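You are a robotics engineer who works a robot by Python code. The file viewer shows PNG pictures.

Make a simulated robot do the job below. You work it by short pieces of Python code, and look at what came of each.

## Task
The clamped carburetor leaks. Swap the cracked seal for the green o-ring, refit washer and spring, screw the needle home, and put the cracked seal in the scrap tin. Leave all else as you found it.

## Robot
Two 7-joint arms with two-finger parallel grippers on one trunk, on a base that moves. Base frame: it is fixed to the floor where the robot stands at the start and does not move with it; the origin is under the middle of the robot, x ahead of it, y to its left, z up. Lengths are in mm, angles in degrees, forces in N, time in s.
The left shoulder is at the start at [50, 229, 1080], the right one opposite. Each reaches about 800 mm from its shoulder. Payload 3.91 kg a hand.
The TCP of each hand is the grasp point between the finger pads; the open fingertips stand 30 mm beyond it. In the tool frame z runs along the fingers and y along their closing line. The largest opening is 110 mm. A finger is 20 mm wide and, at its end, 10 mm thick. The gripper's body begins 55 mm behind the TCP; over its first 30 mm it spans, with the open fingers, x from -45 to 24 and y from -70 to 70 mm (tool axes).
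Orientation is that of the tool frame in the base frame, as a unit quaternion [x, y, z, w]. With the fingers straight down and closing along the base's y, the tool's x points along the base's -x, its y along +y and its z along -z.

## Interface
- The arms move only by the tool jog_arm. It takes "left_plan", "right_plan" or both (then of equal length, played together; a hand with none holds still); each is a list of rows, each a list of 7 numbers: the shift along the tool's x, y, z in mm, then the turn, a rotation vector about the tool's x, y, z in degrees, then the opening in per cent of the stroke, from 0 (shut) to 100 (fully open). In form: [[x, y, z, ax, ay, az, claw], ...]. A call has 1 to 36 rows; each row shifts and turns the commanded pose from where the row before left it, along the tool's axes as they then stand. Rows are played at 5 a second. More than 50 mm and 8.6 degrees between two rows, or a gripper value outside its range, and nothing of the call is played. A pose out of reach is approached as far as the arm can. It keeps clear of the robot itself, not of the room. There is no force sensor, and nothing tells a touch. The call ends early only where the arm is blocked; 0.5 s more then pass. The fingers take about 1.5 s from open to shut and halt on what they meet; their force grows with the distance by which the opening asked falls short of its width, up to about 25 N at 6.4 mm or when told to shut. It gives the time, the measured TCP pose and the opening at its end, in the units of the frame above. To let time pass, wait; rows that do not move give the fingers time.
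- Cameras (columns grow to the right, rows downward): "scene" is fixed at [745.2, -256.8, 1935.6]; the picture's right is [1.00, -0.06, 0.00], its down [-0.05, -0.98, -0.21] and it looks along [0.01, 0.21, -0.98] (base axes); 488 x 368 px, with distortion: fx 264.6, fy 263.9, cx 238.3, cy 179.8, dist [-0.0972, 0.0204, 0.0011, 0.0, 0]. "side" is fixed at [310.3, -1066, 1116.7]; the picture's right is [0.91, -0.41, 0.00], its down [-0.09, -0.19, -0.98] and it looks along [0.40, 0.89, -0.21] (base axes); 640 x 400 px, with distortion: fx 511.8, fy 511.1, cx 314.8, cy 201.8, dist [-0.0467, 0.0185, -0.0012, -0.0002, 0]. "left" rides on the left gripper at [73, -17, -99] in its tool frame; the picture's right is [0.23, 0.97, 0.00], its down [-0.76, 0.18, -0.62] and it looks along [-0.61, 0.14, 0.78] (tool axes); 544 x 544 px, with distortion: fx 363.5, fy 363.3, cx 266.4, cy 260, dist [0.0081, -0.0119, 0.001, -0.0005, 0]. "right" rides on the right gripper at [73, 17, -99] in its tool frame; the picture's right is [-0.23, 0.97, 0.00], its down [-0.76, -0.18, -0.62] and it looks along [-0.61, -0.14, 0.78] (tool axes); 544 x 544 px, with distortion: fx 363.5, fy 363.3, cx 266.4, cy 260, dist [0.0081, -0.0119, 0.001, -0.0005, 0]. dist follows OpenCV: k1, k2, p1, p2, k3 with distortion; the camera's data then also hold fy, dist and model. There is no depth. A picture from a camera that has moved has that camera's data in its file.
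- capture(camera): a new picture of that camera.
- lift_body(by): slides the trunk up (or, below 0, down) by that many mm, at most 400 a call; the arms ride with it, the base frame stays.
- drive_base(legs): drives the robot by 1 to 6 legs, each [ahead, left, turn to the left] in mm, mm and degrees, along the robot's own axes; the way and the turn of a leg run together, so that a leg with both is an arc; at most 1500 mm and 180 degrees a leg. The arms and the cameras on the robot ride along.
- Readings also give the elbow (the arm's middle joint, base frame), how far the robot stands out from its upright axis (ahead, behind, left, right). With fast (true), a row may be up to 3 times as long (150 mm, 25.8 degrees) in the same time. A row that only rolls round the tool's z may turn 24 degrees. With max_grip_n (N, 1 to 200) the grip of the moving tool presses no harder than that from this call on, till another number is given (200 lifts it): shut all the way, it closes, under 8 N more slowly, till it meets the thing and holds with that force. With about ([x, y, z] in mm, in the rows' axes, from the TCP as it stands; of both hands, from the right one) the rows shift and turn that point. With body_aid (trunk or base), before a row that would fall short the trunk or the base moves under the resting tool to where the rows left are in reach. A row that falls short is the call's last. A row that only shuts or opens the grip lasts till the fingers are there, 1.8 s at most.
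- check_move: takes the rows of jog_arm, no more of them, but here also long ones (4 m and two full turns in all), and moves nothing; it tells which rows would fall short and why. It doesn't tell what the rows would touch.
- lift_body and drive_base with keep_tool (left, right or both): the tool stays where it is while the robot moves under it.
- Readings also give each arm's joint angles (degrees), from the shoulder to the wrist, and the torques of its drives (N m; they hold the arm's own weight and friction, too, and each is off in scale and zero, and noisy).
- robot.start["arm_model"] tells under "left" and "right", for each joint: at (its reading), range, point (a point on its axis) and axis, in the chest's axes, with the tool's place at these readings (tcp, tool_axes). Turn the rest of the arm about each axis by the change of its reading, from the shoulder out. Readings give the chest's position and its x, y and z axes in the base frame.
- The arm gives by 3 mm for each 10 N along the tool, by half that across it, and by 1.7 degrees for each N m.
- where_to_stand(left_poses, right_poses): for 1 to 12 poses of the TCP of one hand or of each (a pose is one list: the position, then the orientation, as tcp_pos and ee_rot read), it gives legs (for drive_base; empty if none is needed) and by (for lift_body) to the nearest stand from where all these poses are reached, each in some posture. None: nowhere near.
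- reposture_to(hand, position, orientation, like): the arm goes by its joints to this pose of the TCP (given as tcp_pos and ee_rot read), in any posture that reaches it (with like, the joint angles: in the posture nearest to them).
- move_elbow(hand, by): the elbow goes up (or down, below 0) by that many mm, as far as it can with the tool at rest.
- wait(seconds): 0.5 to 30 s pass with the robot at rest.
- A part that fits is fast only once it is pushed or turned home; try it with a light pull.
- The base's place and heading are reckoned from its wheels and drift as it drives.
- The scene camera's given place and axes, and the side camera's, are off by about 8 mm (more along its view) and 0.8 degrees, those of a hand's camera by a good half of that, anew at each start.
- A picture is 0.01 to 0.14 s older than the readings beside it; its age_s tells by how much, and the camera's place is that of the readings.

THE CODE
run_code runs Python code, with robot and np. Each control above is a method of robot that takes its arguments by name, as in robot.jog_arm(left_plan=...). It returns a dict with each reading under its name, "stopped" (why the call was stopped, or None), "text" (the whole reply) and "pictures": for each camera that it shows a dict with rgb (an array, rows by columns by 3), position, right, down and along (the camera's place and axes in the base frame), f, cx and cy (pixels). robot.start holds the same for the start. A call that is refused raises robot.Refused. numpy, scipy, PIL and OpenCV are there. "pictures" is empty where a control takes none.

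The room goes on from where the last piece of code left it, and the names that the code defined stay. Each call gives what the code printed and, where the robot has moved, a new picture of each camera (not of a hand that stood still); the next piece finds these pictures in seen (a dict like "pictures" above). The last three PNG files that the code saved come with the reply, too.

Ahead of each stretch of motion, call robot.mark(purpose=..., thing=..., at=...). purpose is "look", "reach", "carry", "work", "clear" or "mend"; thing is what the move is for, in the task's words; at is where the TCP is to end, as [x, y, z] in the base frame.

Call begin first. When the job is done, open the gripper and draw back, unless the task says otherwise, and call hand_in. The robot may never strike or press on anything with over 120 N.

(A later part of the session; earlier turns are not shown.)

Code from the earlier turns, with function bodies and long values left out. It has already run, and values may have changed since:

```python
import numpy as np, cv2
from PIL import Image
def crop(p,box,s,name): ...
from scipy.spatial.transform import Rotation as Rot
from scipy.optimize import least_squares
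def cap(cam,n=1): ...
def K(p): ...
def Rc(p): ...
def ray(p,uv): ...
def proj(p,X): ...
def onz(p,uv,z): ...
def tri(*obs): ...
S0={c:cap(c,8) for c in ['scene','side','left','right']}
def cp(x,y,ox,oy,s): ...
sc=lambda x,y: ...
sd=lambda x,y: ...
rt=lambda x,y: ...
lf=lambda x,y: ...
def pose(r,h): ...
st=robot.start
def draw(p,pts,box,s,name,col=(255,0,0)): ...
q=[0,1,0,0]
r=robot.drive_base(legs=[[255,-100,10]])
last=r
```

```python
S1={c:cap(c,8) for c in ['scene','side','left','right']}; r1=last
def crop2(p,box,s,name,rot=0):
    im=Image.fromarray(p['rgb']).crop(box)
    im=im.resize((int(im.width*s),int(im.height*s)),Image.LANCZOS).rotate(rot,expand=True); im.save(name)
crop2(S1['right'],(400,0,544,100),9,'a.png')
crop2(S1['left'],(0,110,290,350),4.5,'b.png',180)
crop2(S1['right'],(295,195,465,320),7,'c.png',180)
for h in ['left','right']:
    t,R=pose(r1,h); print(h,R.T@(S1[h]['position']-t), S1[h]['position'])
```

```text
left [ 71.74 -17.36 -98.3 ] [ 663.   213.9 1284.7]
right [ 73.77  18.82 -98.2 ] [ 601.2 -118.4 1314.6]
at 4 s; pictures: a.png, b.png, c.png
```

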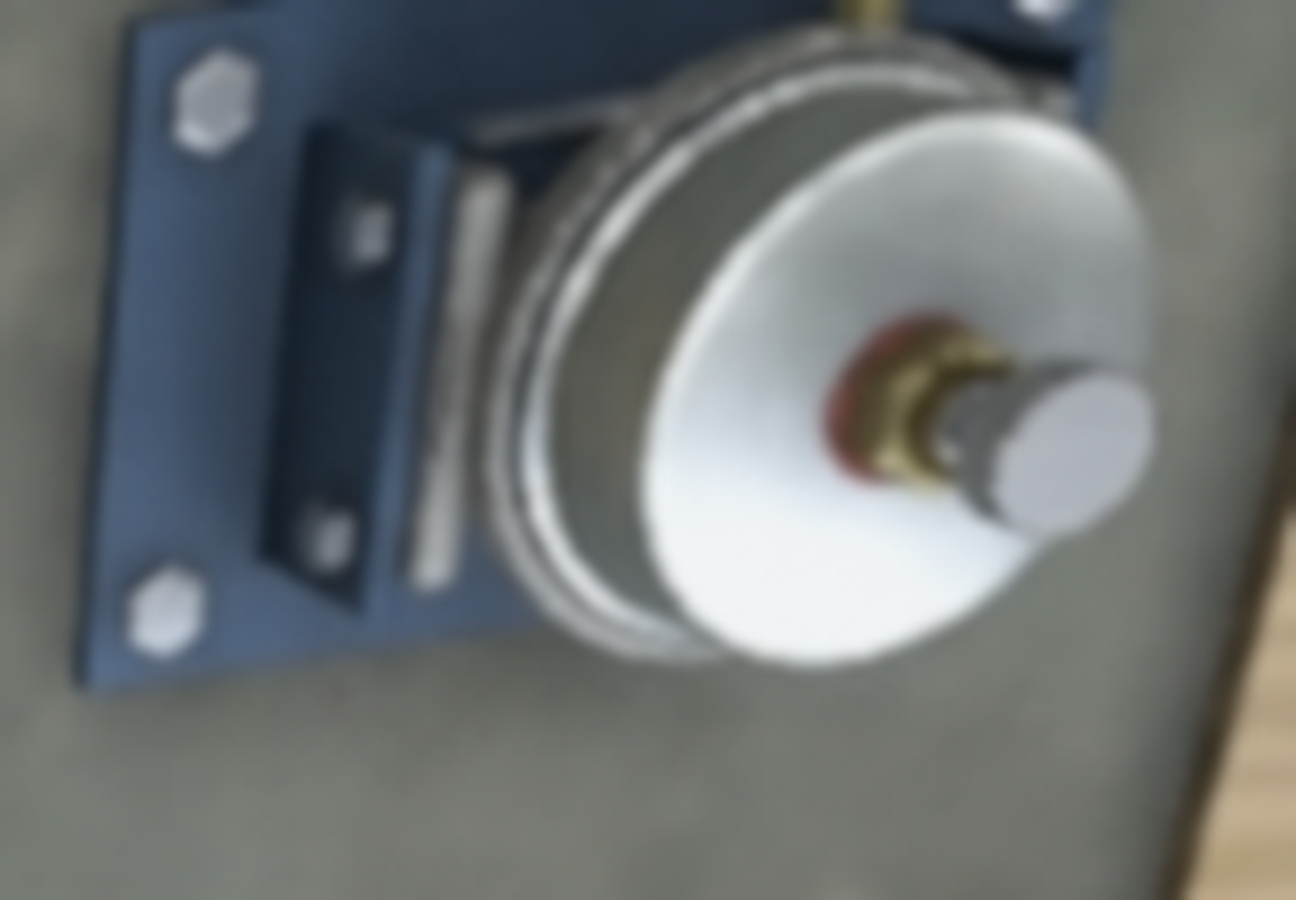

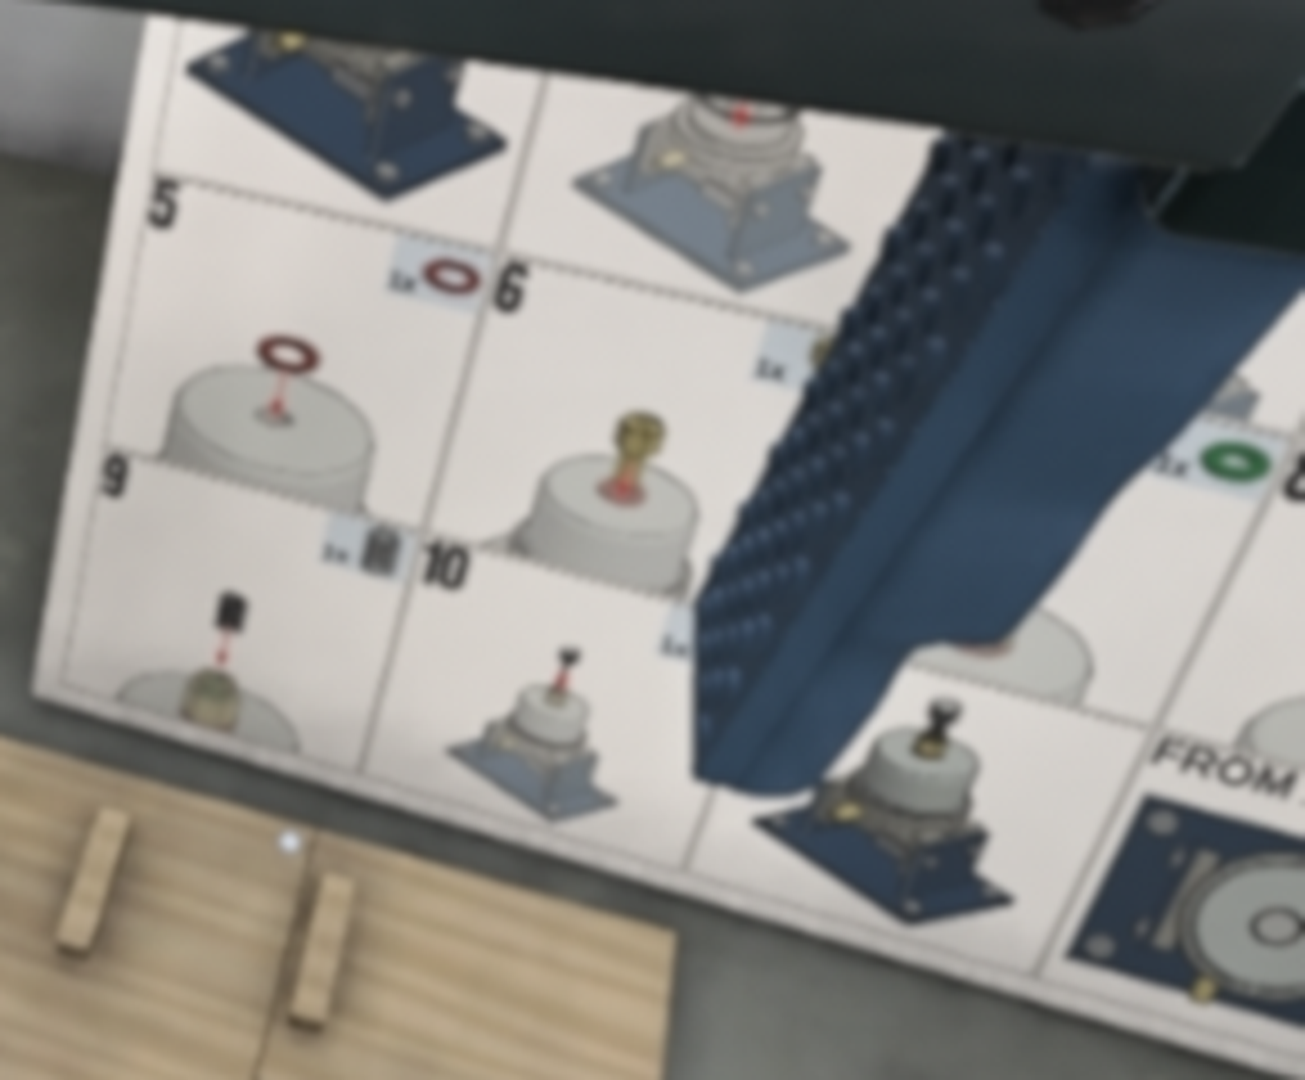

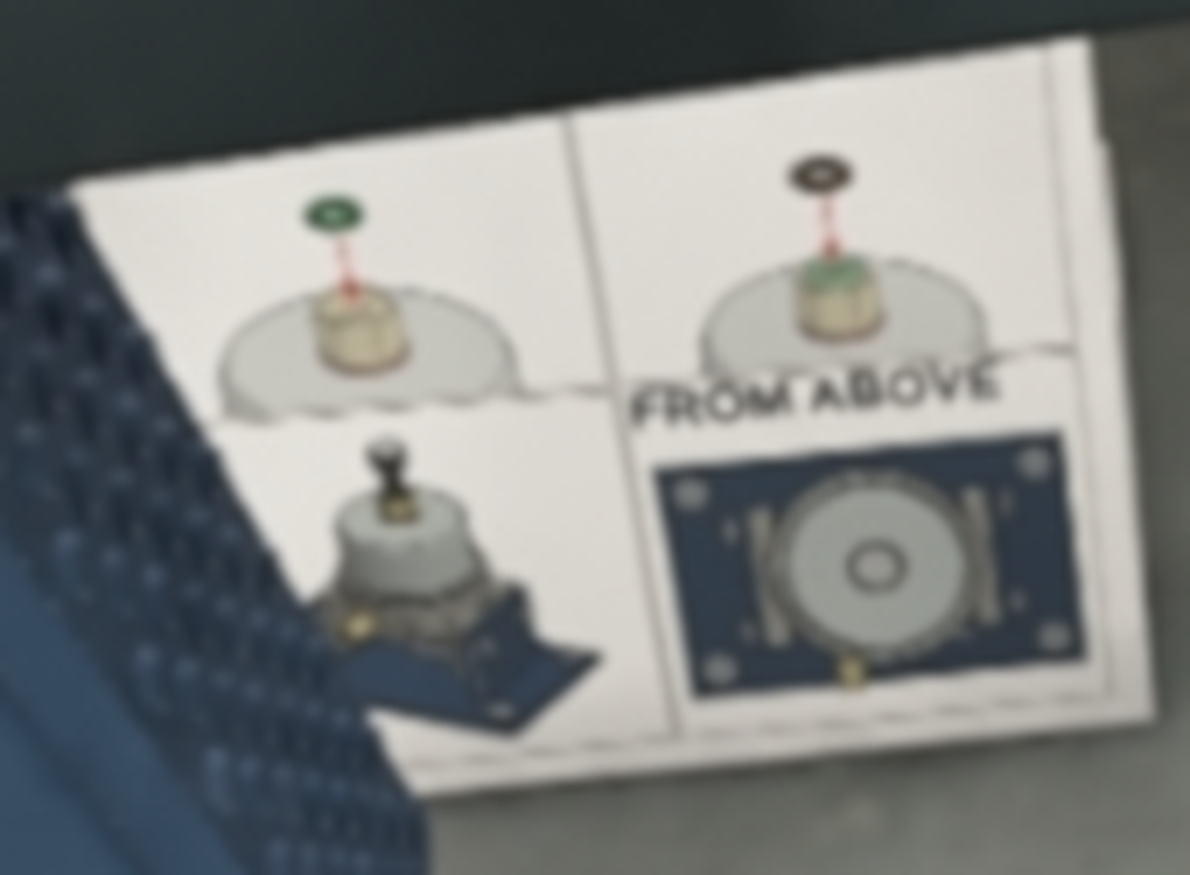

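```python
from scipy.spatial.transform import Slerp
R0=np.diag([-1.,1,-1])
def Rz(a): return Rot.from_euler('z',a,degrees=True).as_matrix()
def Rdown(psi,tilt=0):  # tilt>0: fingers lean ahead, away from the camera side
    return Rz(psi)@Rot.from_euler('y',-tilt,degrees=True).as_matrix()@R0
CMD={}
for h,off in [('left',[73,-17,-99]),('right',[73,17,-99])]:
    t,R=pose(r1,h); R=Rdown(9.9); t2=S1[h]['position']-R@np.array(off,float)
    print(h,t,t2)
    CMD[h]=dict(p=(t+t2)/2,psi=9.9,tilt=0.,g=100.)
def rows_from(h,states):
    c=CMD[h]; p=c['p'].copy(); R=Rdown(c['psi'],c['tilt']); rows=[]
    for s in states:
        Rn=Rdown(s[3],s[4]); d=R.T@(np.array(s[:3])-p); rv=np.degrees(Rot.from_matrix(R.T@Rn).as_rotvec())
        rows.append([float(round(x,4)) for x in list(d)+list(rv)]+[float(np.clip(s[5],0,100))]); p=np.array(s[:3],float); R=Rn
    return rows
def cur(h):
    c=CMD[h]; return np.array(list(c['p'])+[c['psi'],c['tilt'],c['g']],float)
def ease(n,a=0.25):
    t=np.linspace(0,1,2001); v=np.minimum(1,np.minimum(t,1-t)/a+1e-9); s=np.cumsum(v); s=(s-s[0])/(s[-1]-s[0])
    return np.interp(np.arange(1,n+1)/n,t,s)
def path(h,wps,vmax=40,wmax=8.0,nmin=2,n=None,a=0.25,start=None):
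    """smooth way through wps (x,y,z,psi,tilt,grip)"""
    from scipy.interpolate import PchipInterpolator
    W=np.array([cur(h) if start is None else start]+[list(w) for w in wps],float); d=np.diff(W,axis=0)
    L=np.maximum(np.maximum(np.linalg.norm(d[:,:3],axis=1)/vmax,np.hypot(d[:,3],d[:,4])/wmax),1e-3); u=np.r_[0,np.cumsum(L)]
    f=PchipInterpolator(u/u[-1],W) if len(W)>2 else (lambda s:W[0]+np.outer(s,W[1]-W[0]))
    m=n or max(nmin,int(np.ceil(u[-1]/(1-a))))
    while True:
        S=f(ease(m,a)); dd=np.diff(np.vstack([W[0],S]),axis=0)
        if n or (np.linalg.norm(dd[:,:3],axis=1).max()<=min(49,vmax*1.2) and np.hypot(dd[:,3],dd[:,4]).max()<=max(8.5,wmax)): break
        m+=1
    return S
LOG=[]
def play(left=None,right=None,check=False,quiet=False,**kw):
    global last
    P={h:np.array(s,float) for h,s in [('left',left),('right',right)] if s is not None}
    n=max(len(s) for s in P.values())
    for h in P: P[h]=np.vstack([P[h]]+[P[h][-1:]]*(n-len(P[h])))
    args={h+'_plan':rows_from(h,s) for h,s in P.items()}
    if check: print(n,'rows',robot.check_move(**args)['text']); return
    r=robot.jog_arm(**args,**kw); last=r
    for h,s in P.items():
        e=s[-1]; CMD[h]=dict(p=e[:3].copy(),psi=e[3],tilt=e[4],g=e[5])
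    LOG.append((r,{h:cur(h) for h in CMD}))
    if not quiet:
        print('stopped',r['stopped'],'clock',r['clock'],'rows',n)
        for h in P:
            t,R=pose(r,h); c=CMD[h]
            print(h,'cmd',cur(h),'read',t,'err',t-c['p'],'rot',np.degrees(Rot.from_matrix(R@Rdown(c['psi'],c['tilt']).T).as_rotvec()),'gap',r[h+'_finger_gap'])
            print('   q',r[h+'_joint angles'],'tq',r[h+'_joint torques'],'chest',r['chest position'])
    return r
V={}
def snap(h,name,n=6):
    p=cap(h,n); p['hand']=h; p['cmd']=cur(h); p['gap']=last[h+'_finger_gap']; p['read']=last; V[name]=p; return p
for h in ['left','right']:
    p=S1[h]; p['hand']=h; p['cmd']=cur(h); p['gap']=109.9; p['read']=r1; V[h[0].upper()+'1']=p
print('needle',tri((S1['right'],cp(1072,452,400,0,9)),sd(330,108),sc(271,497)))
S=path('left',[[665,128,1050,-70,0,62]])
play(left=S,check=True)
play(left=np.vstack([S,path('left',[[665,125,990,-200,0,35]],start=S[-1])]),check=True)
```

```text
left [ 730.7  243.3 1186.4] [ 731.99  243.2  1185.7 ]
right [ 677.1 -124.3 1216.4] [ 676.04 -122.6  1215.6 ]
needle (array([667.3, 116.3, 928.7]), [5.7, 8.9, 3.6])
14 rows every row is in reach
36 rows every row is in reach
at 4 s; pictures: scene, side
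```

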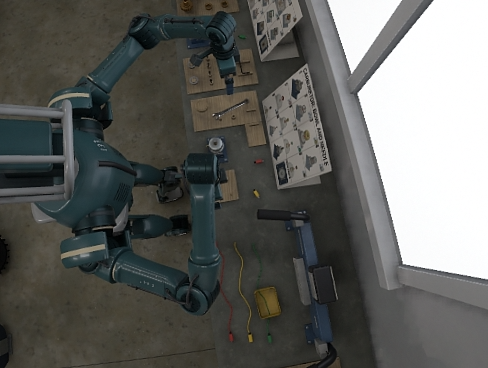

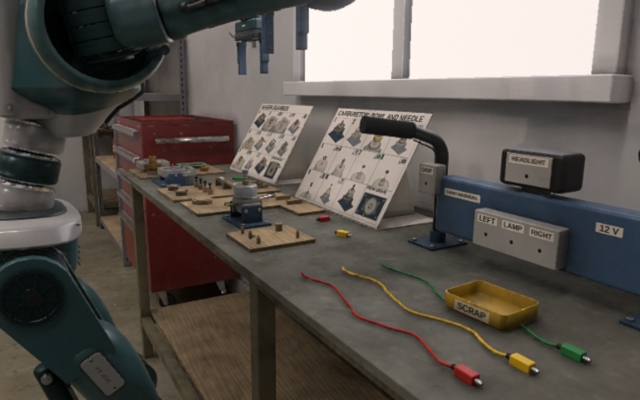

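```python
robot.mark(purpose="reach",thing="needle",at=[665,122,950])
r=play(left=path('left',[[668,160,1045,-75,0,65]]))
p=snap('left','L2'); print(p['position'], Rdown(-75).T@(p['position']-CMD['left']['p']))
crop2(p,(0,0,544,360),2.6,'a.png')
```

```text
stopped None clock 7.8 rows 15
left cmd [ 668.  160. 1045.  -75.    0.   65.] read [ 669.5  160.2 1045.3] err [1.5 0.2 0.3] rot [ 0.27 -0.21  0.11] gap 72.0
   q [90.6, 42.7, -85.0, 106.6, 91.7, -95.1, -20.8] tq [12.6, -0.45, 6.0, 1.14, -0.09, 0.22, 0.16] chest [262.1, -78.0, 1203.5]
[ 633.9  226.5 1143.4] [ 73.06 -15.73 -98.4 ]
at 8 s; pictures: scene, left, side, a.png
```

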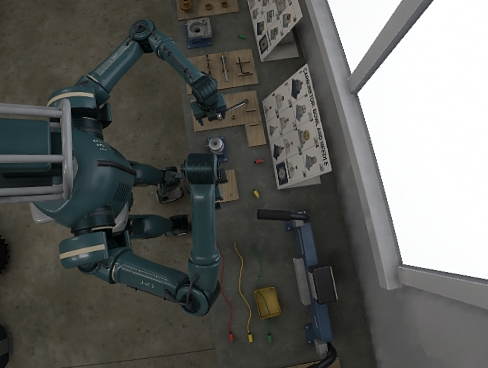

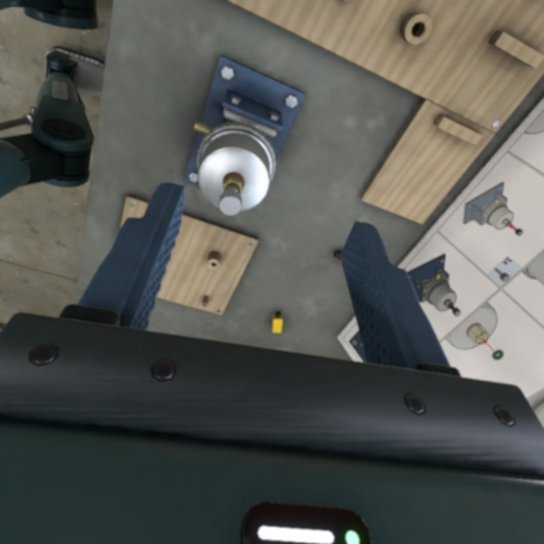

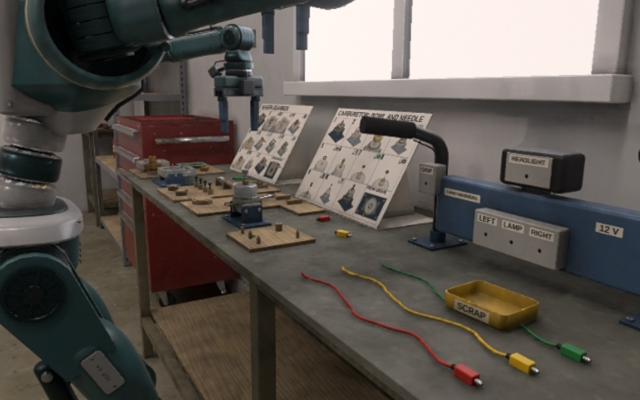

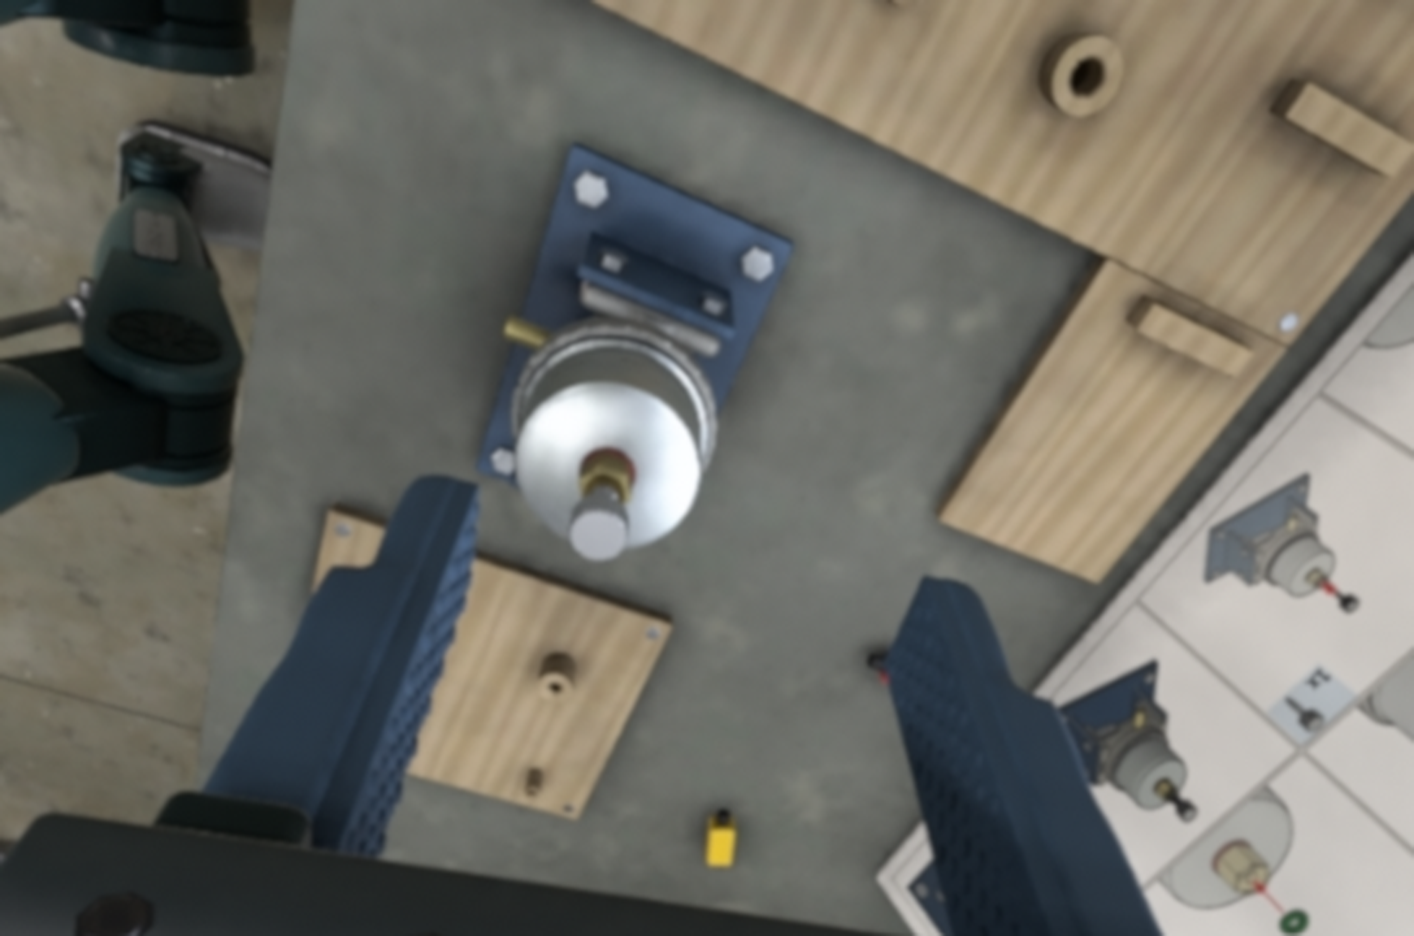

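```python
crop2(V['L2'],(175,40,315,230),6.5,'a.png')
print(tri((V['L2'],(230,204.3)),(S1['right'],cp(1072,452,400,0,9))))
print(tri((V['L2'],(230,204.3)),sd(330,108)))
print(onz(V['L2'],(230,204.3),928))
```

```text
(array([670.4, 109.6, 934.2]), [0.5, 0.5])
(array([663.5, 111.5, 932.6]), [6.8, 6.8])
[670.93 106.24 928.  ]
at 8 s; pictures: a.png
```

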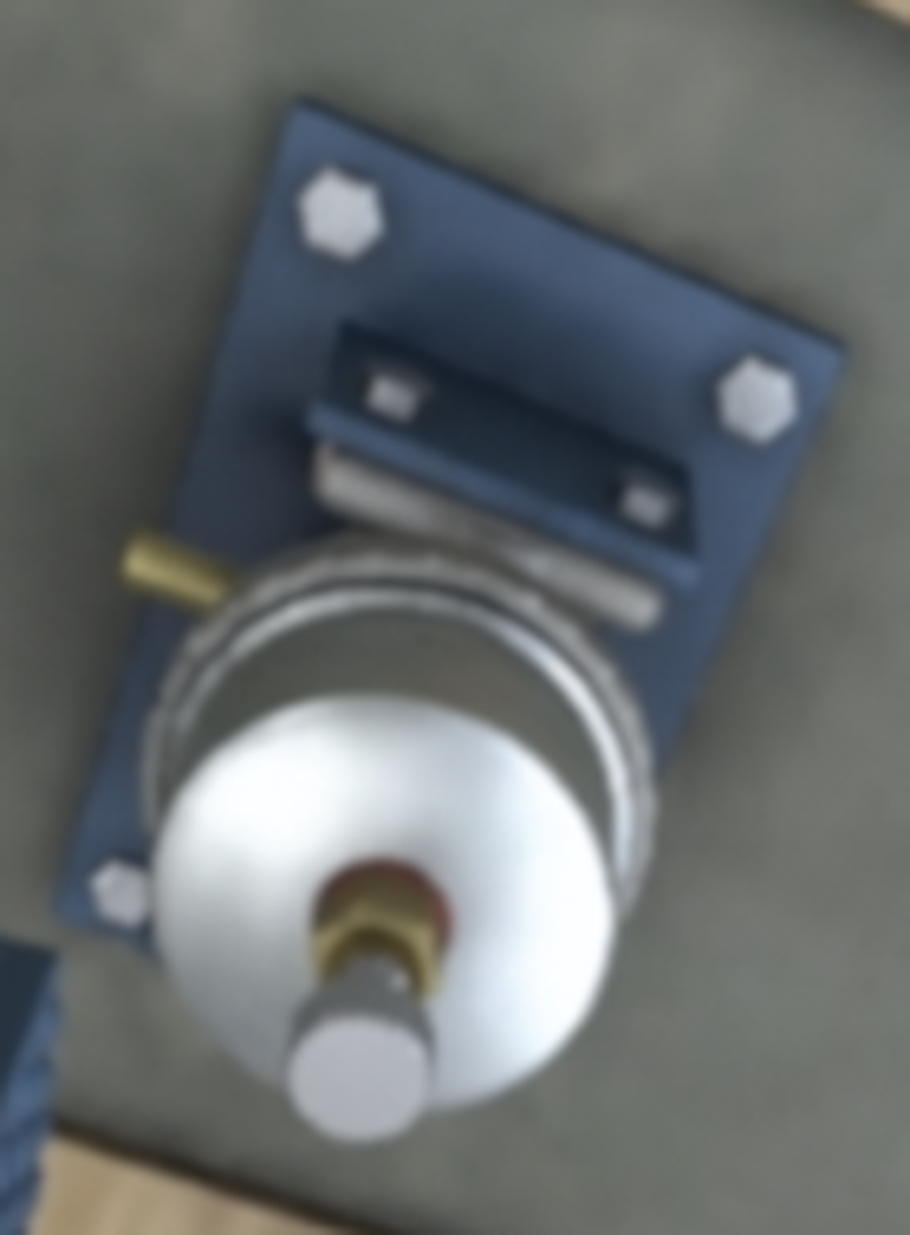

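```python
r=play(left=path('left',[[678,122,1005,-150,0,48]]))
p=snap('left','L3'); print(p['position'], Rdown(-150).T@(p['position']-CMD['left']['p']))
crop2(p,(0,0,544,360),2.6,'a.png')
```

```text
stopped None clock 11.0 rows 13
left cmd [ 678.  122. 1005. -150.    0.   48.] read [ 678.1  122.  1004.5] err [ 0.1  0.  -0.5] rot [ 0.16  0.28 -0.2 ] gap 52.5
   q [87.7, 36.1, -87.7, 103.9, 88.4, -91.7, -92.2] tq [13.02, -0.33, 5.89, 1.6, -0.08, 0.26, 0.17] chest [262.4, -77.7, 1198.5]
[ 734.   171.9 1103.5] [ 73.45 -15.21 -98.5 ]
at 11 s; pictures: scene, left, side, a.png
```

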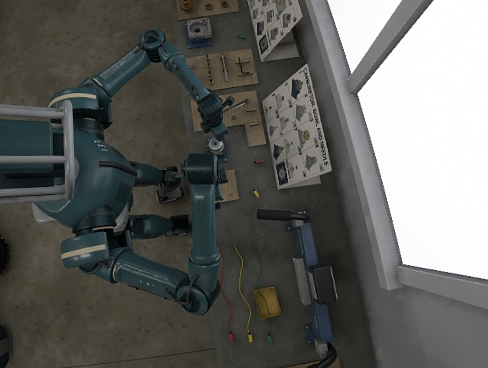

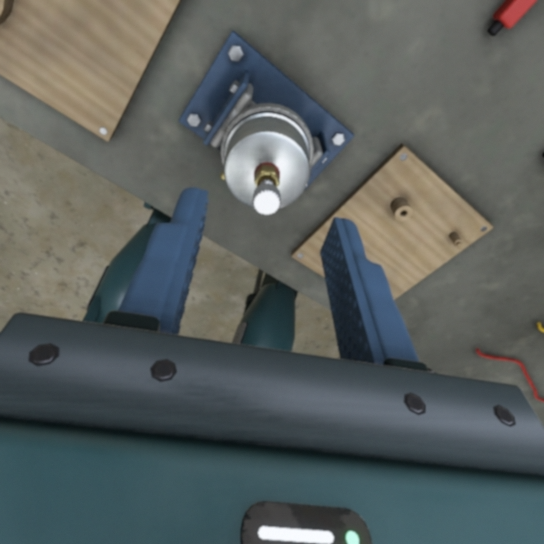

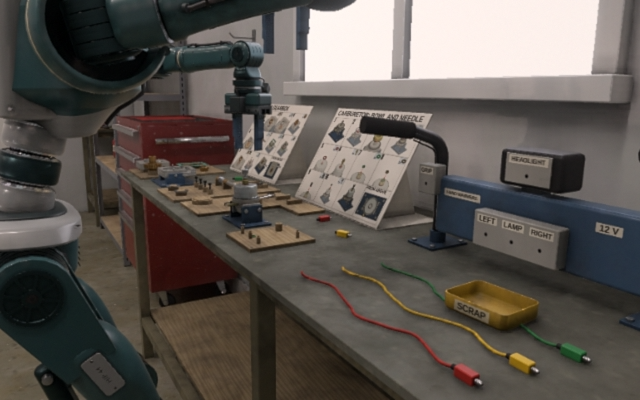

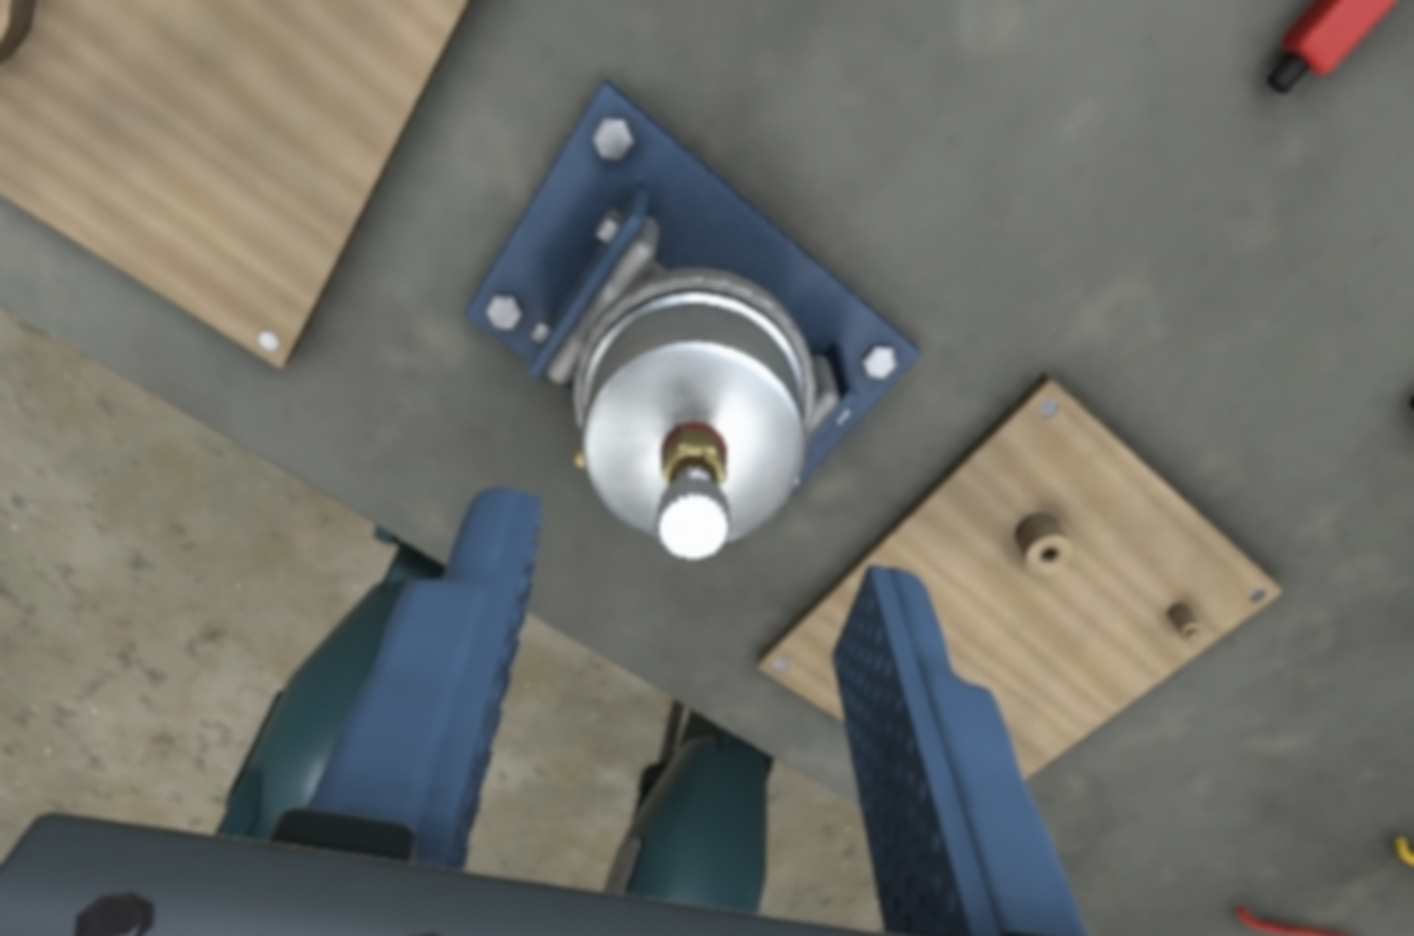

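```python
from scipy import ndimage as ndi
def blob(p,uv,rad,chan='blue',frac=.5,sign=1):
    """centroid of a bright (or dark) spot near uv"""
    f=p['f32']; g={'blue':f[...,2],'gray':f.mean(2),'red':f[...,0],'green':f[...,1]-(f[...,0]+f[...,2])/2}[chan]*sign
    u,v=uv
    for it in range(3):
        xs=np.arange(-rad,rad+.01,.25); X,Y=np.meshgrid(xs,xs)
        w=ndi.map_coordinates(g,[v+Y,u+X],order=3,mode='nearest'); rr=np.hypot(X,Y)
        bg=np.median(w[(rr>rad*.8)&(rr<=rad)]); pk=np.percentile(w[rr<rad*.35],80)
        m=(w>bg+frac*(pk-bg))&(rr<=rad); lab,n=ndi.label(m)
        if n==0: return None
        k=np.bincount(lab[rr<rad*.5].ravel(),minlength=n+1); k[0]=0; m=lab==k.argmax()
        u,v=u+X[m].mean(),v+Y[m].mean()
    return np.array([u,v])
OBS={}  # (view,landmark)->(uv,sigma)
def add(view,name,uv,rad=None,sig=.3,**kw):
    q=blob(V[view],uv,rad,**kw) if rad else np.array(uv,float)
    OBS[(view,name)]=(q,sig); return q
def sheet(items,name,w=14,s=6,cols=8):
    tiles=[]
    for view,nm,uv,*rest in items:
        p=V[view]; u,v=int(round(uv[0])),int(round(uv[1]))
        t=draw(p,[uv],(u-w,v-w,u+w,v+w),s,None)
        if rest: cv2.drawMarker(t,(int((rest[0][0]+.5-u+w)*s),int((rest[0][1]+.5-v+w)*s)),(0,255,0),cv2.MARKER_TILTED_CROSS,10,1)
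        cv2.putText(t,view+' '+nm,(2,14),0,.5,(255,255,0),1); tiles.append(t)
    while len(tiles)%cols: tiles.append(np.zeros_like(tiles[0]))
    Image.fromarray(np.vstack([np.hstack(tiles[i:i+cols]) for i in range(0,len(tiles),cols)])).save(name)
c=lambda x,y:cp(x,y,0,0,2.6)
for nm,xy,rad in [('B1',(591,188),11),('B2',(757,263),10),('B4',(502,461),6),('S1',(343,529),5),('S4',(652,633),4),('W2',(1288,322),6)]: add('L2',nm,c(*xy),rad,chan='blue' if nm[0]!='B' else 'red')
add('L2','K',c(556,687),3,sign=-1,chan='gray'); add('L2','S3',c(568,808),3,sign=-1,chan='red',sig=.6); add('L2','N',c(599,533),sig=.4)
for nm,xy,rad in [('B1',(504,312),10),('B2',(613,138),12),('B3',(880,362),9),('S1',(781,663),4),('S4',(1049,407),6),('W1',(268,341),7)]: add('L3',nm,c(*xy),rad,chan='blue' if nm[0]!='B' else 'red')
add('L3','K',c(1049,553),4,sign=-1,chan='gray'); add('L3','S3',c(1257,595),5,sign=-1,chan='red',sig=.6); add('L3','N',c(693,526),sig=.4)
add('L1','W2',(225.5,162.5),3)
for nm,xy,rad in [('B4',(424,11),8),('B3',(418.5,67.5),7),('S4',(373,94),3.5),('S3',(282,107),3.5)]: add('R1',nm,xy,rad,chan='blue' if nm[0]!='B' else 'red')
add('R1','K',(349,73),3,sign=-1,chan='gray'); add('R1','N',cp(1072,452,400,0,9),sig=.4)
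sheet([(k[0],k[1],o[0]) for k,o in OBS.items()],'a.png',w=18,s=5,cols=7)
```

```text
at 11 s; pictures: a.png
```

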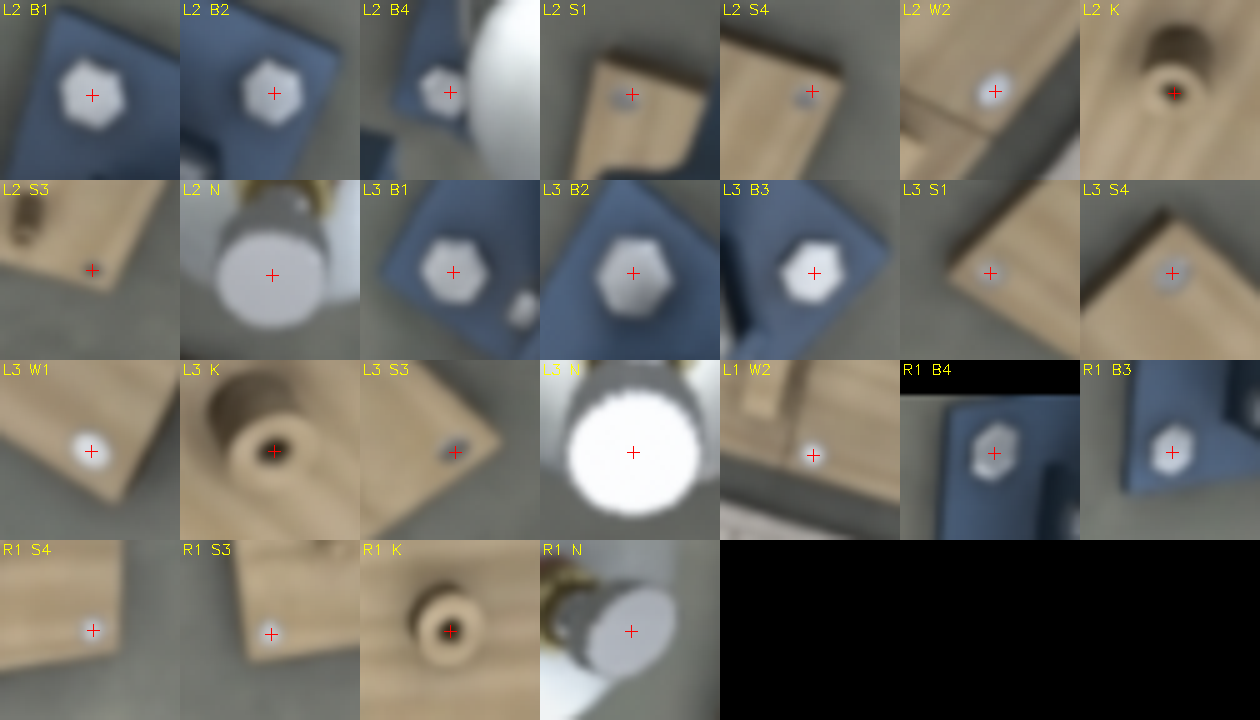

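```python
def tile(p,cx,cy,w,s,gam=0.6,grid=True,txt=''):
    box=(cx-w,cy-w,cx+w,cy+w)
    a=np.array(Image.fromarray(p['rgb']).crop(box).resize((2*w*s,2*w*s),Image.BICUBIC)).astype(float)
    a=(255*(a/255)**gam).astype(np.uint8)
    if grid:
        for u in range((box[0]//10+1)*10,box[2],10):
            x=int((u+.5-box[0])*s); cv2.line(a,(x,0),(x,8),(255,255,0),1); cv2.putText(a,str(u),(x-12,20),0,.4,(255,255,0),1)
            for v in range((box[1]//10+1)*10,box[3],10):
                y=int((v+.5-box[1])*s); cv2.circle(a,(x,y),1,(255,255,0),-1)
        for v in range((box[1]//10+1)*10,box[3],10):
            y=int((v+.5-box[1])*s); cv2.putText(a,str(v),(2,y+4),0,.4,(255,255,0),1)
    cv2.putText(a,txt,(40,a.shape[0]-8),0,.6,(255,0,0),2)
    return a
def save(rows,name): Image.fromarray(np.vstack([np.hstack(r) for r in rows])).save(name)
save([[tile(V['L1'],128,195,32,7),tile(V['L2'],175,205,32,7),tile(V['L3'],200,210,32,7)],[tile(V['L1'],395,250,32,7),tile(V['L2'],355,240,32,7),tile(V['L3'],335,237,32,7)]],'a.png')
save([[tile(V['R1'],138,232,32,9),tile(V['R1'],415,178,32,9)]],'b.png')
```

```text
at 11 s; pictures: a.png, b.png
```

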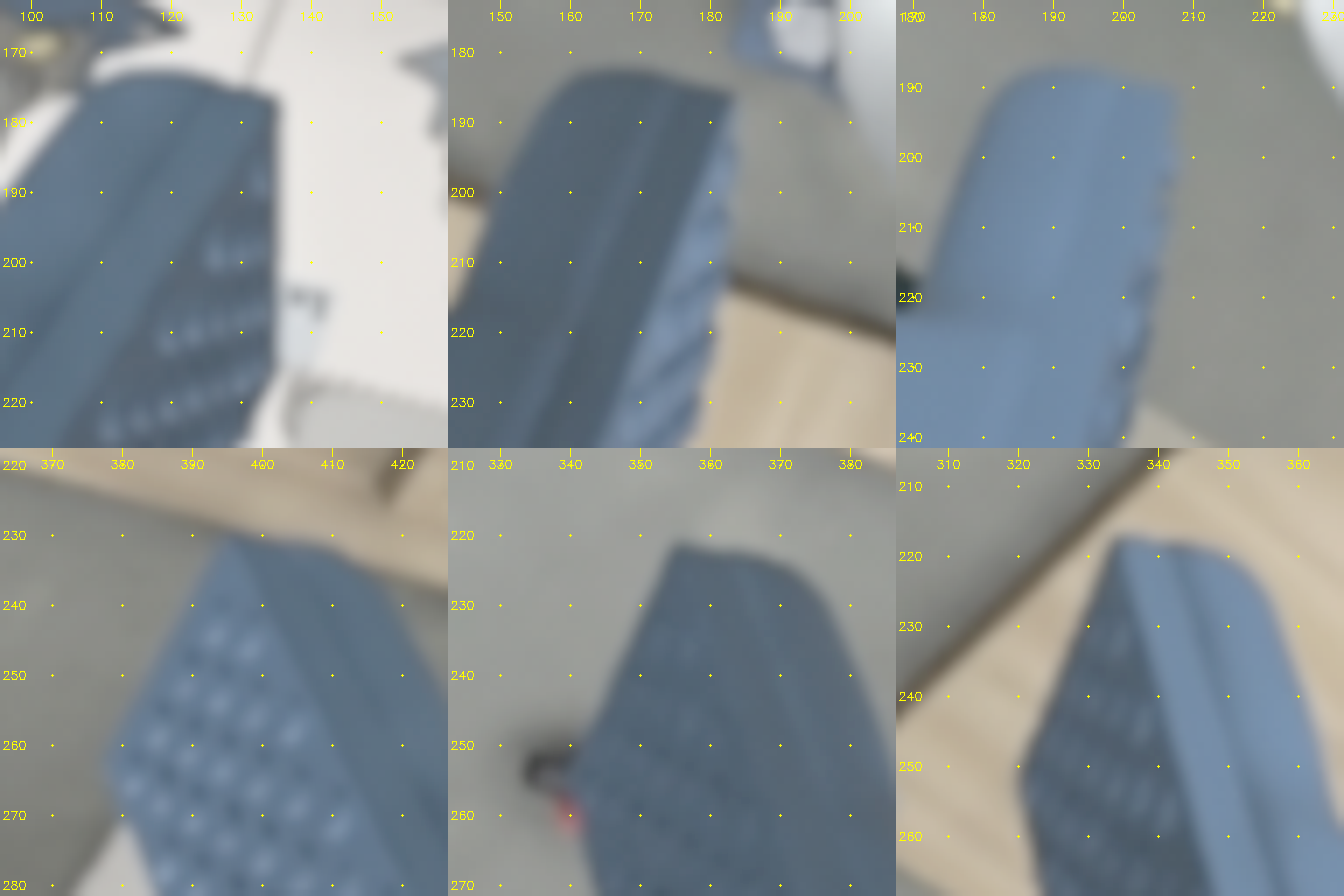

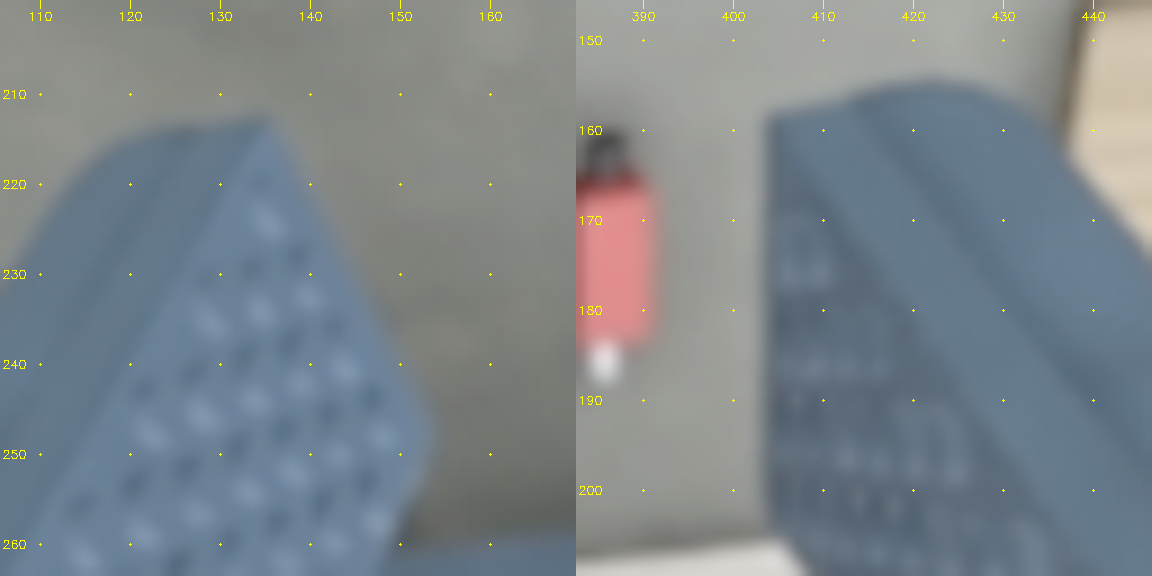

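```python
def blob(p,uv,rad,chan='blue',frac=.5,sign=1):
    f=p['f32']; g={'blue':f[...,2],'gray':f.mean(2),'red':f[...,0],'green':f[...,1]-(f[...,0]+f[...,2])/2,'chroma':(f[...,2]-f[...,0])/(f[...,2]+f[...,0]+1)}[chan]*sign
    u,v=uv
    for it in range(3):
        xs=np.arange(-rad,rad+.01,.25); X,Y=np.meshgrid(xs,xs)
        w=ndi.map_coordinates(g,[v+Y,u+X],order=3,mode='nearest'); rr=np.hypot(X,Y)
        bg=np.median(w[(rr>rad*.8)&(rr<=rad)]); pk=np.percentile(w[rr<rad*.35],80)
        m=(w>bg+frac*(pk-bg))&(rr<=rad); lab,n=ndi.label(m)
        if n==0: return None
        k=np.bincount(lab[rr<rad*.5].ravel(),minlength=n+1); k[0]=0; m=lab==k.argmax()
        u,v=u+X[m].mean(),v+Y[m].mean()
    return np.array([u,v])
for v,nm,xy,rad in [('L2','S1',(343,529),5),('L2','S4',(652,633),4),('L2','S3',(568,808),3),('L3','S1',(781,663),4),('L3','S4',(1049,407),6),('L3','S3',(1257,595),4)]: add(v,nm,c(*xy),rad,chan='chroma',sig=.4)
add('L2','B4',c(503,461),sig=.6)
for h in ['left','right']:
    p=S0[h]; p['hand']=h; p['cmd']=None; p['gap']=109.9; p['read']=robot.start; p['pre']=True; V[h[0].upper()+'0']=p
for nm,xy,rad in [('B4',lf(214,241),8),('B1',lf(808,314),7),('B2',lf(815,588),6)]: add('L0',nm,xy[1],rad,chan='red')
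add('L0','W1',cp(594,55,0,120,2.6),5,chan='chroma'); add('L0','S4',cp(108,284,0,120,2.6),4,chan='chroma'); add('L0','W2',cp(558,552,0,120,2.6),3,chan='chroma',sig=.5)
for nm,xy,rad in [('B4',rt(1146,181),7),('B3',rt(764,424),6)]: add('R0',nm,xy[1],rad,chan='red')
for nm,xy in [('S1',(543,176)),('S2',(123,284)),('S3',(228,592)),('S4',(590,514))]: add('R0',nm,rt(*xy)[1],3.5,chan='blue')
add('R0','K',rt(486,499)[1],3,sign=-1,chan='gray')
FING=[('left',109.9,1,-1,(135.5,176.0),.4),('left',109.9,-1,-1,(135.3,216),1.5),('left',109.9,1,1,(395.8,229.6),.4),('left',109.9,-1,1,(377,262.5),.8),
('left',71.7,1,-1,(184.0,185.8),.4),('left',71.7,1,1,(354.8,220.7),.4),('left',71.7,-1,1,(340,255.5),1.),
('left',52.7,1,-1,(208.3,190.2),.4),('left',52.7,1,1,(333.8,216.8),.4),('left',52.7,-1,1,(319.8,251.5),.8),
('right',109.9,1,-1,(135.5,212),.4),('right',109.9,-1,-1,(154.5,248),.8),('right',109.9,1,1,(403.7,158.2),.4),('right',109.9,-1,1,(403.3,203),2.)]
def nominal(h):
    s=-1 if h=='left' else 1; a=np.radians(13.2)*s; b=np.radians(38.6)
    e=np.array([np.cos(a),np.sin(a),0]); z=np.array([0,0,1.])
    al=-np.sin(b)*e+np.cos(b)*z; ri=np.array([-np.sin(a),np.cos(a),0]); dn=np.cross(al,ri)
    return 75*e-99*z,np.array([ri,dn,al])
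def camtool(p):
    t,M=nominal(p['hand']); R=Rc(p).T@M; return p['position']-R@t,R
def pj(Y,p=S0['left']):
    x=Y[...,0]/Y[...,2]; y=Y[...,1]/Y[...,2]; k1,k2,p1,p2,k3=p['dist']; r2=x*x+y*y; d=1+k1*r2+k2*r2*r2
    return np.stack([p['f']*(x*d+2*p1*x*y+p2*(r2+2*x*x))+p['cx'],p['fy']*(y*d+p1*(r2+2*y*y)+2*p2*x*y)+p['cy']],-1)
rv=lambda w:Rot.from_rotvec(np.radians(w)).as_matrix()
lg=lambda R:np.degrees(Rot.from_matrix(R).as_rotvec())
LM={'B1':[635,165,810],'B2':[695,170,810],'B3':[705,70,810],'B4':[645,65,810],'S1':[600,0,806],'S2':[610,-115,806],'S3':[745,-100,806],'S4':[735,15,806],'K':[705,-20,822],'W1':[590,210,806],'W2':[870,240,806],'N':[670,110,933]}
LM={k:np.array(v,float) for k,v in LM.items()}
MOUNT={'left':np.zeros(6),'right':np.zeros(6)}; DP={}; EX=np.array([8.5,30,0,0,0,0.])
def mount(h,m=None):
    m=MOUNT[h] if m is None else m; t,M=nominal(h); return t+m[:3],M@rv(m[3:]).T
def toolpose(vn,d=None):
    t,R=camtool(V[vn]); d=DP.get(vn,np.zeros(6)) if d is None else d; return t+d[:3],rv(d[3:])@R
def BA(scam=(.7,.15),sread=(.9,.25),scmd=(1.,.3),show=True,extra=None):
    global EX
    views=sorted({k[0] for k in OBS}); lms=sorted({k[1] for k in OBS})
    x0=np.r_[MOUNT['left'],MOUNT['right'],EX,np.concatenate([DP.get(v,np.zeros(6)) for v in views]),np.concatenate([LM[l] for l in lms])]
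    by={v:[(lms.index(k[1]),o[0],o[1]) for k,o in OBS.items() if k[0]==v] for v in views}
    by={v:(np.array([a[0] for a in b]),np.array([a[1] for a in b]),np.array([a[2] for a in b])) for v,b in by.items()}
    base={v:camtool(V[v]) for v in views}; rd={v:pose(V[v]['read'],V[v]['hand']) for v in views}
    cm={v:(V[v]['cmd'][:3],Rdown(*V[v]['cmd'][3:5])) for v in views if V[v]['cmd'] is not None and not V[v].get('loaded')}
    def f(x,rep=False):
        mo={'left':mount('left',x[:6]),'right':mount('right',x[6:12])}; ex=x[12:18]; D=x[18:18+6*len(views)].reshape(-1,6); X=x[18+6*len(views):].reshape(-1,3); res=[]
        for i,v in enumerate(views):
            p=V[v]; t,R=base[v]; t=t+D[i,:3]; R=rv(D[i,3:])@R
            res+=[D[i,:3]/scam[0],D[i,3:]/scam[1],(t-rd[v][0])/sread[0],lg(R@rd[v][1].T)/sread[1]]
            if v in cm: res+=[(t-cm[v][0])/scmd[0],lg(R@cm[v][1].T)/scmd[1]]
            if rep: print(v,'-cam',D[i],'-read',t-rd[v][0],lg(R@rd[v][1].T),'-cmd',*((t-cm[v][0],lg(R@cm[v][1].T)) if v in cm else ()))
            if p.get('pre'): t=Rz(ex[5])@t+[ex[3],ex[4],0]; R=Rz(ex[5])@R
            ii,uv,sg=by[v]; tc,M=mo[p['hand']]; e=pj(((X[ii]-t)@R-tc)@M.T)-uv; res.append((e/sg[:,None]).ravel())
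            if rep:
                bad=[(lms[j],e[k].round(1)) for k,j in enumerate(ii) if np.abs(e[k]).max()>2*sg[k]]
                if bad: print('     px',bad)
        for h,g,sx,sy,uv,sg in FING:
            tc,M=mo[h]; e=pj((np.array([sx*ex[0],sy*(g/2+ex[2]),ex[1]])-tc)@M.T)-uv; res.append(e/sg)
            if rep and np.abs(e).max()>1.5*sg: print('finger',h,g,sx,sy,e)
        res+=[x[:3]/4,x[3:6]/.45,x[6:9]/4,x[9:12]/.45,[(ex[0]-9)/2,(ex[1]-30)/.5,ex[2]/.5,ex[3]/10,ex[4]/10,ex[5]/1]]
        for grp in (['B1','B2','B3','B4'],['S1','S2','S3','S4','W1','W2']):
            z=np.array([X[lms.index(l),2] for l in grp if l in lms]); res.append((z-z.mean())/(.1 if grp[0]=='B1' else .2))
        res.append(((X-np.array([LM[l] for l in lms]))/100).ravel())
        if extra: res+=extra({l:X[i] for i,l in enumerate(lms)})
        return np.concatenate([np.ravel(r) for r in res])
    s=least_squares(f,x0,loss='soft_l1',f_scale=2.,max_nfev=15); x=s.x
    MOUNT['left']=x[:6]; MOUNT['right']=x[6:12]; EX=x[12:18]
    for i,v in enumerate(views): DP[v]=x[18+6*i:24+6*i]
    sd_=np.sqrt(np.diag(np.linalg.inv(s.jac.T@s.jac))); o=18+6*len(views)
    if show: f(x,True)
    for i,l in enumerate(lms):
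        LM[l]=x[o+3*i:o+3*i+3]
        if show: print(l,LM[l],sd_[o+3*i:o+3*i+3])
    print('cost',s.cost,'mountL',x[:6],sd_[:6],'\nmountR',x[6:12],sd_[6:12],'\nEX',EX,sd_[12:18])
import time; t0=time.time(); BA(); print(time.time()-t0)
```

```text
L0 -cam [ 0.65  0.03  0.1   0.13 -1.63 -0.01] -read [ 0.23 -0.77 -0.29] [ 0.18 -1.62  0.06] -cmd
     px [('B4', array([1.9, 0. ])), ('W1', array([-2.7,  8.1]))]
L1 -cam [ 0.11  0.11  0.18  0.16 -0.71  0.13] -read [ 1.38 -0.05 -0.59] [ 0.19 -0.64 -0.03] -cmd [ 0.74  0.   -0.24] [ 0.19 -0.64 -0.06]
     px [('W2', array([-0. ,  3.1]))]
L2 -cam [ 0.43 -0.17  0.56 -0.14 -0.86  0.27] -read [ 0.37  0.15 -0.39] [-0.3  -0.78  0.05] -cmd [ 1.87  0.35 -0.09] [-0.03 -0.99  0.17]
     px [('B1', array([ 0.3, -1.8])), ('B4', array([ 0.5, -1.4])), ('S1', array([-1.1,  1.6])), ('S4', array([0.9, 1.3])), ('K', array([0.3, 0.8])), ('N', array([-1. ,  6.8]))]
L3 -cam [ 0.5   0.51  0.18  0.57 -0.78  0.23] -read [ 1.18 -0.21  0.12] [ 0.62 -0.92  0.08] -cmd [ 1.28 -0.21 -0.38] [ 0.79 -0.63 -0.12]
     px [('B1', array([-4. ,  0.1])), ('B2', array([-2. , -0.1])), ('B3', array([-1.3, -0.8])), ('S1', array([0.2, 3.6])), ('S4', array([ 0.7, -1.1])), ('W1', array([ 4.9, -9.4])), ('N', array([2.4, 3.1]))]
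R0 -cam [ 0.07  0.17 -0.18  0.32  0.1   0.29] -read [0.37 0.56 0.27] [0.39 0.12 0.25] -cmd
     px [('B4', array([-84.5,  20.4])), ('B3', array([0.9, 0.2])), ('S1', array([-1.3,  0.5])), ('S2', array([ 2. , -0.3])), ('S3', array([ 2.4, -0.2])), ('K', array([ 0.4, -0.8]))]
R1 -cam [ 0.12 -0.03  0.06  0.36  0.09  0.01] -read [-0.88  1.57 -0.73] [0.38 0.08 0.02] -cmd [-0.35  0.72 -0.33] [ 0.38  0.08 -0.01]
     px [('B4', array([ 1.8, -0.8])), ('S4', array([-1.1,  0.2])), ('S3', array([2., 0.])), ('N', array([-1.5,  0.5]))]
finger left 109.9 1 -1 [-2.31 -1.7 ]
finger left 109.9 -1 -1 [-2.84 -2.42]
finger left 109.9 1 1 [1.3  0.46]
finger left 109.9 -1 1 [ 2.92 -0.35]
finger left 71.7 1 -1 [ 0.4  -0.69]
finger left 71.7 1 1 [-0.71  0.27]
finger left 52.7 1 -1 [0.81 0.13]
finger left 52.7 1 1 [-1.67 -0.47]
finger left 52.7 -1 1 [-1.12 -1.39]
finger right 109.9 1 -1 [-0.53  1.81]
finger right 109.9 -1 -1 [-2.1  -1.11]
finger right 109.9 -1 1 [ 0.03 -4.4 ]
B1 [635.36 163.93 809.98] [0.94 0.97 2.77]
B2 [694.55 168.98 809.96] [0.98 0.88 2.77]
B3 [705.39  68.68 809.99] [1.02 1.21 2.77]
B4 [645.16  64.39 810.  ] [0.95 1.49 2.77]
K [704.38 -19.68 821.8 ] [0.98 1.37 2.46]
N [669.79 111.87 932.59] [0.73 1.08 2.42]
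S1 [600.     0.96 805.78] [1.17 1.44 2.65]
S2 [ 610.07 -115.36  806.02] [1.41 2.94 2.66]
S3 [ 745.08 -100.68  806.02] [1.22 2.16 2.66]
S4 [734.18  15.48 806.08] [1.09 1.34 2.66]
W1 [588.77 210.45 806.06] [9.5  3.47 2.66]
W2 [869.84 240.16 805.99] [2.17 1.26 2.66]
cost 1252.4664794213818 mountL [ 2.09 -1.32  0.06  0.23  1.56 -0.17] [1.09 0.57 1.2  0.16 0.29 0.15] 
mountR [-0.27 -0.88 -0.22 -0.04  0.12 -0.33] [0.76 0.75 0.96 0.25 0.19 0.17] 
EX [ 8.66 29.55 -1.25  0.82  0.2  -0.07] [0.17 0.56 0.33 2.03 2.86 0.21]
1.4525201320648193
at 11 s; pictures: none, as the robot has not moved
```

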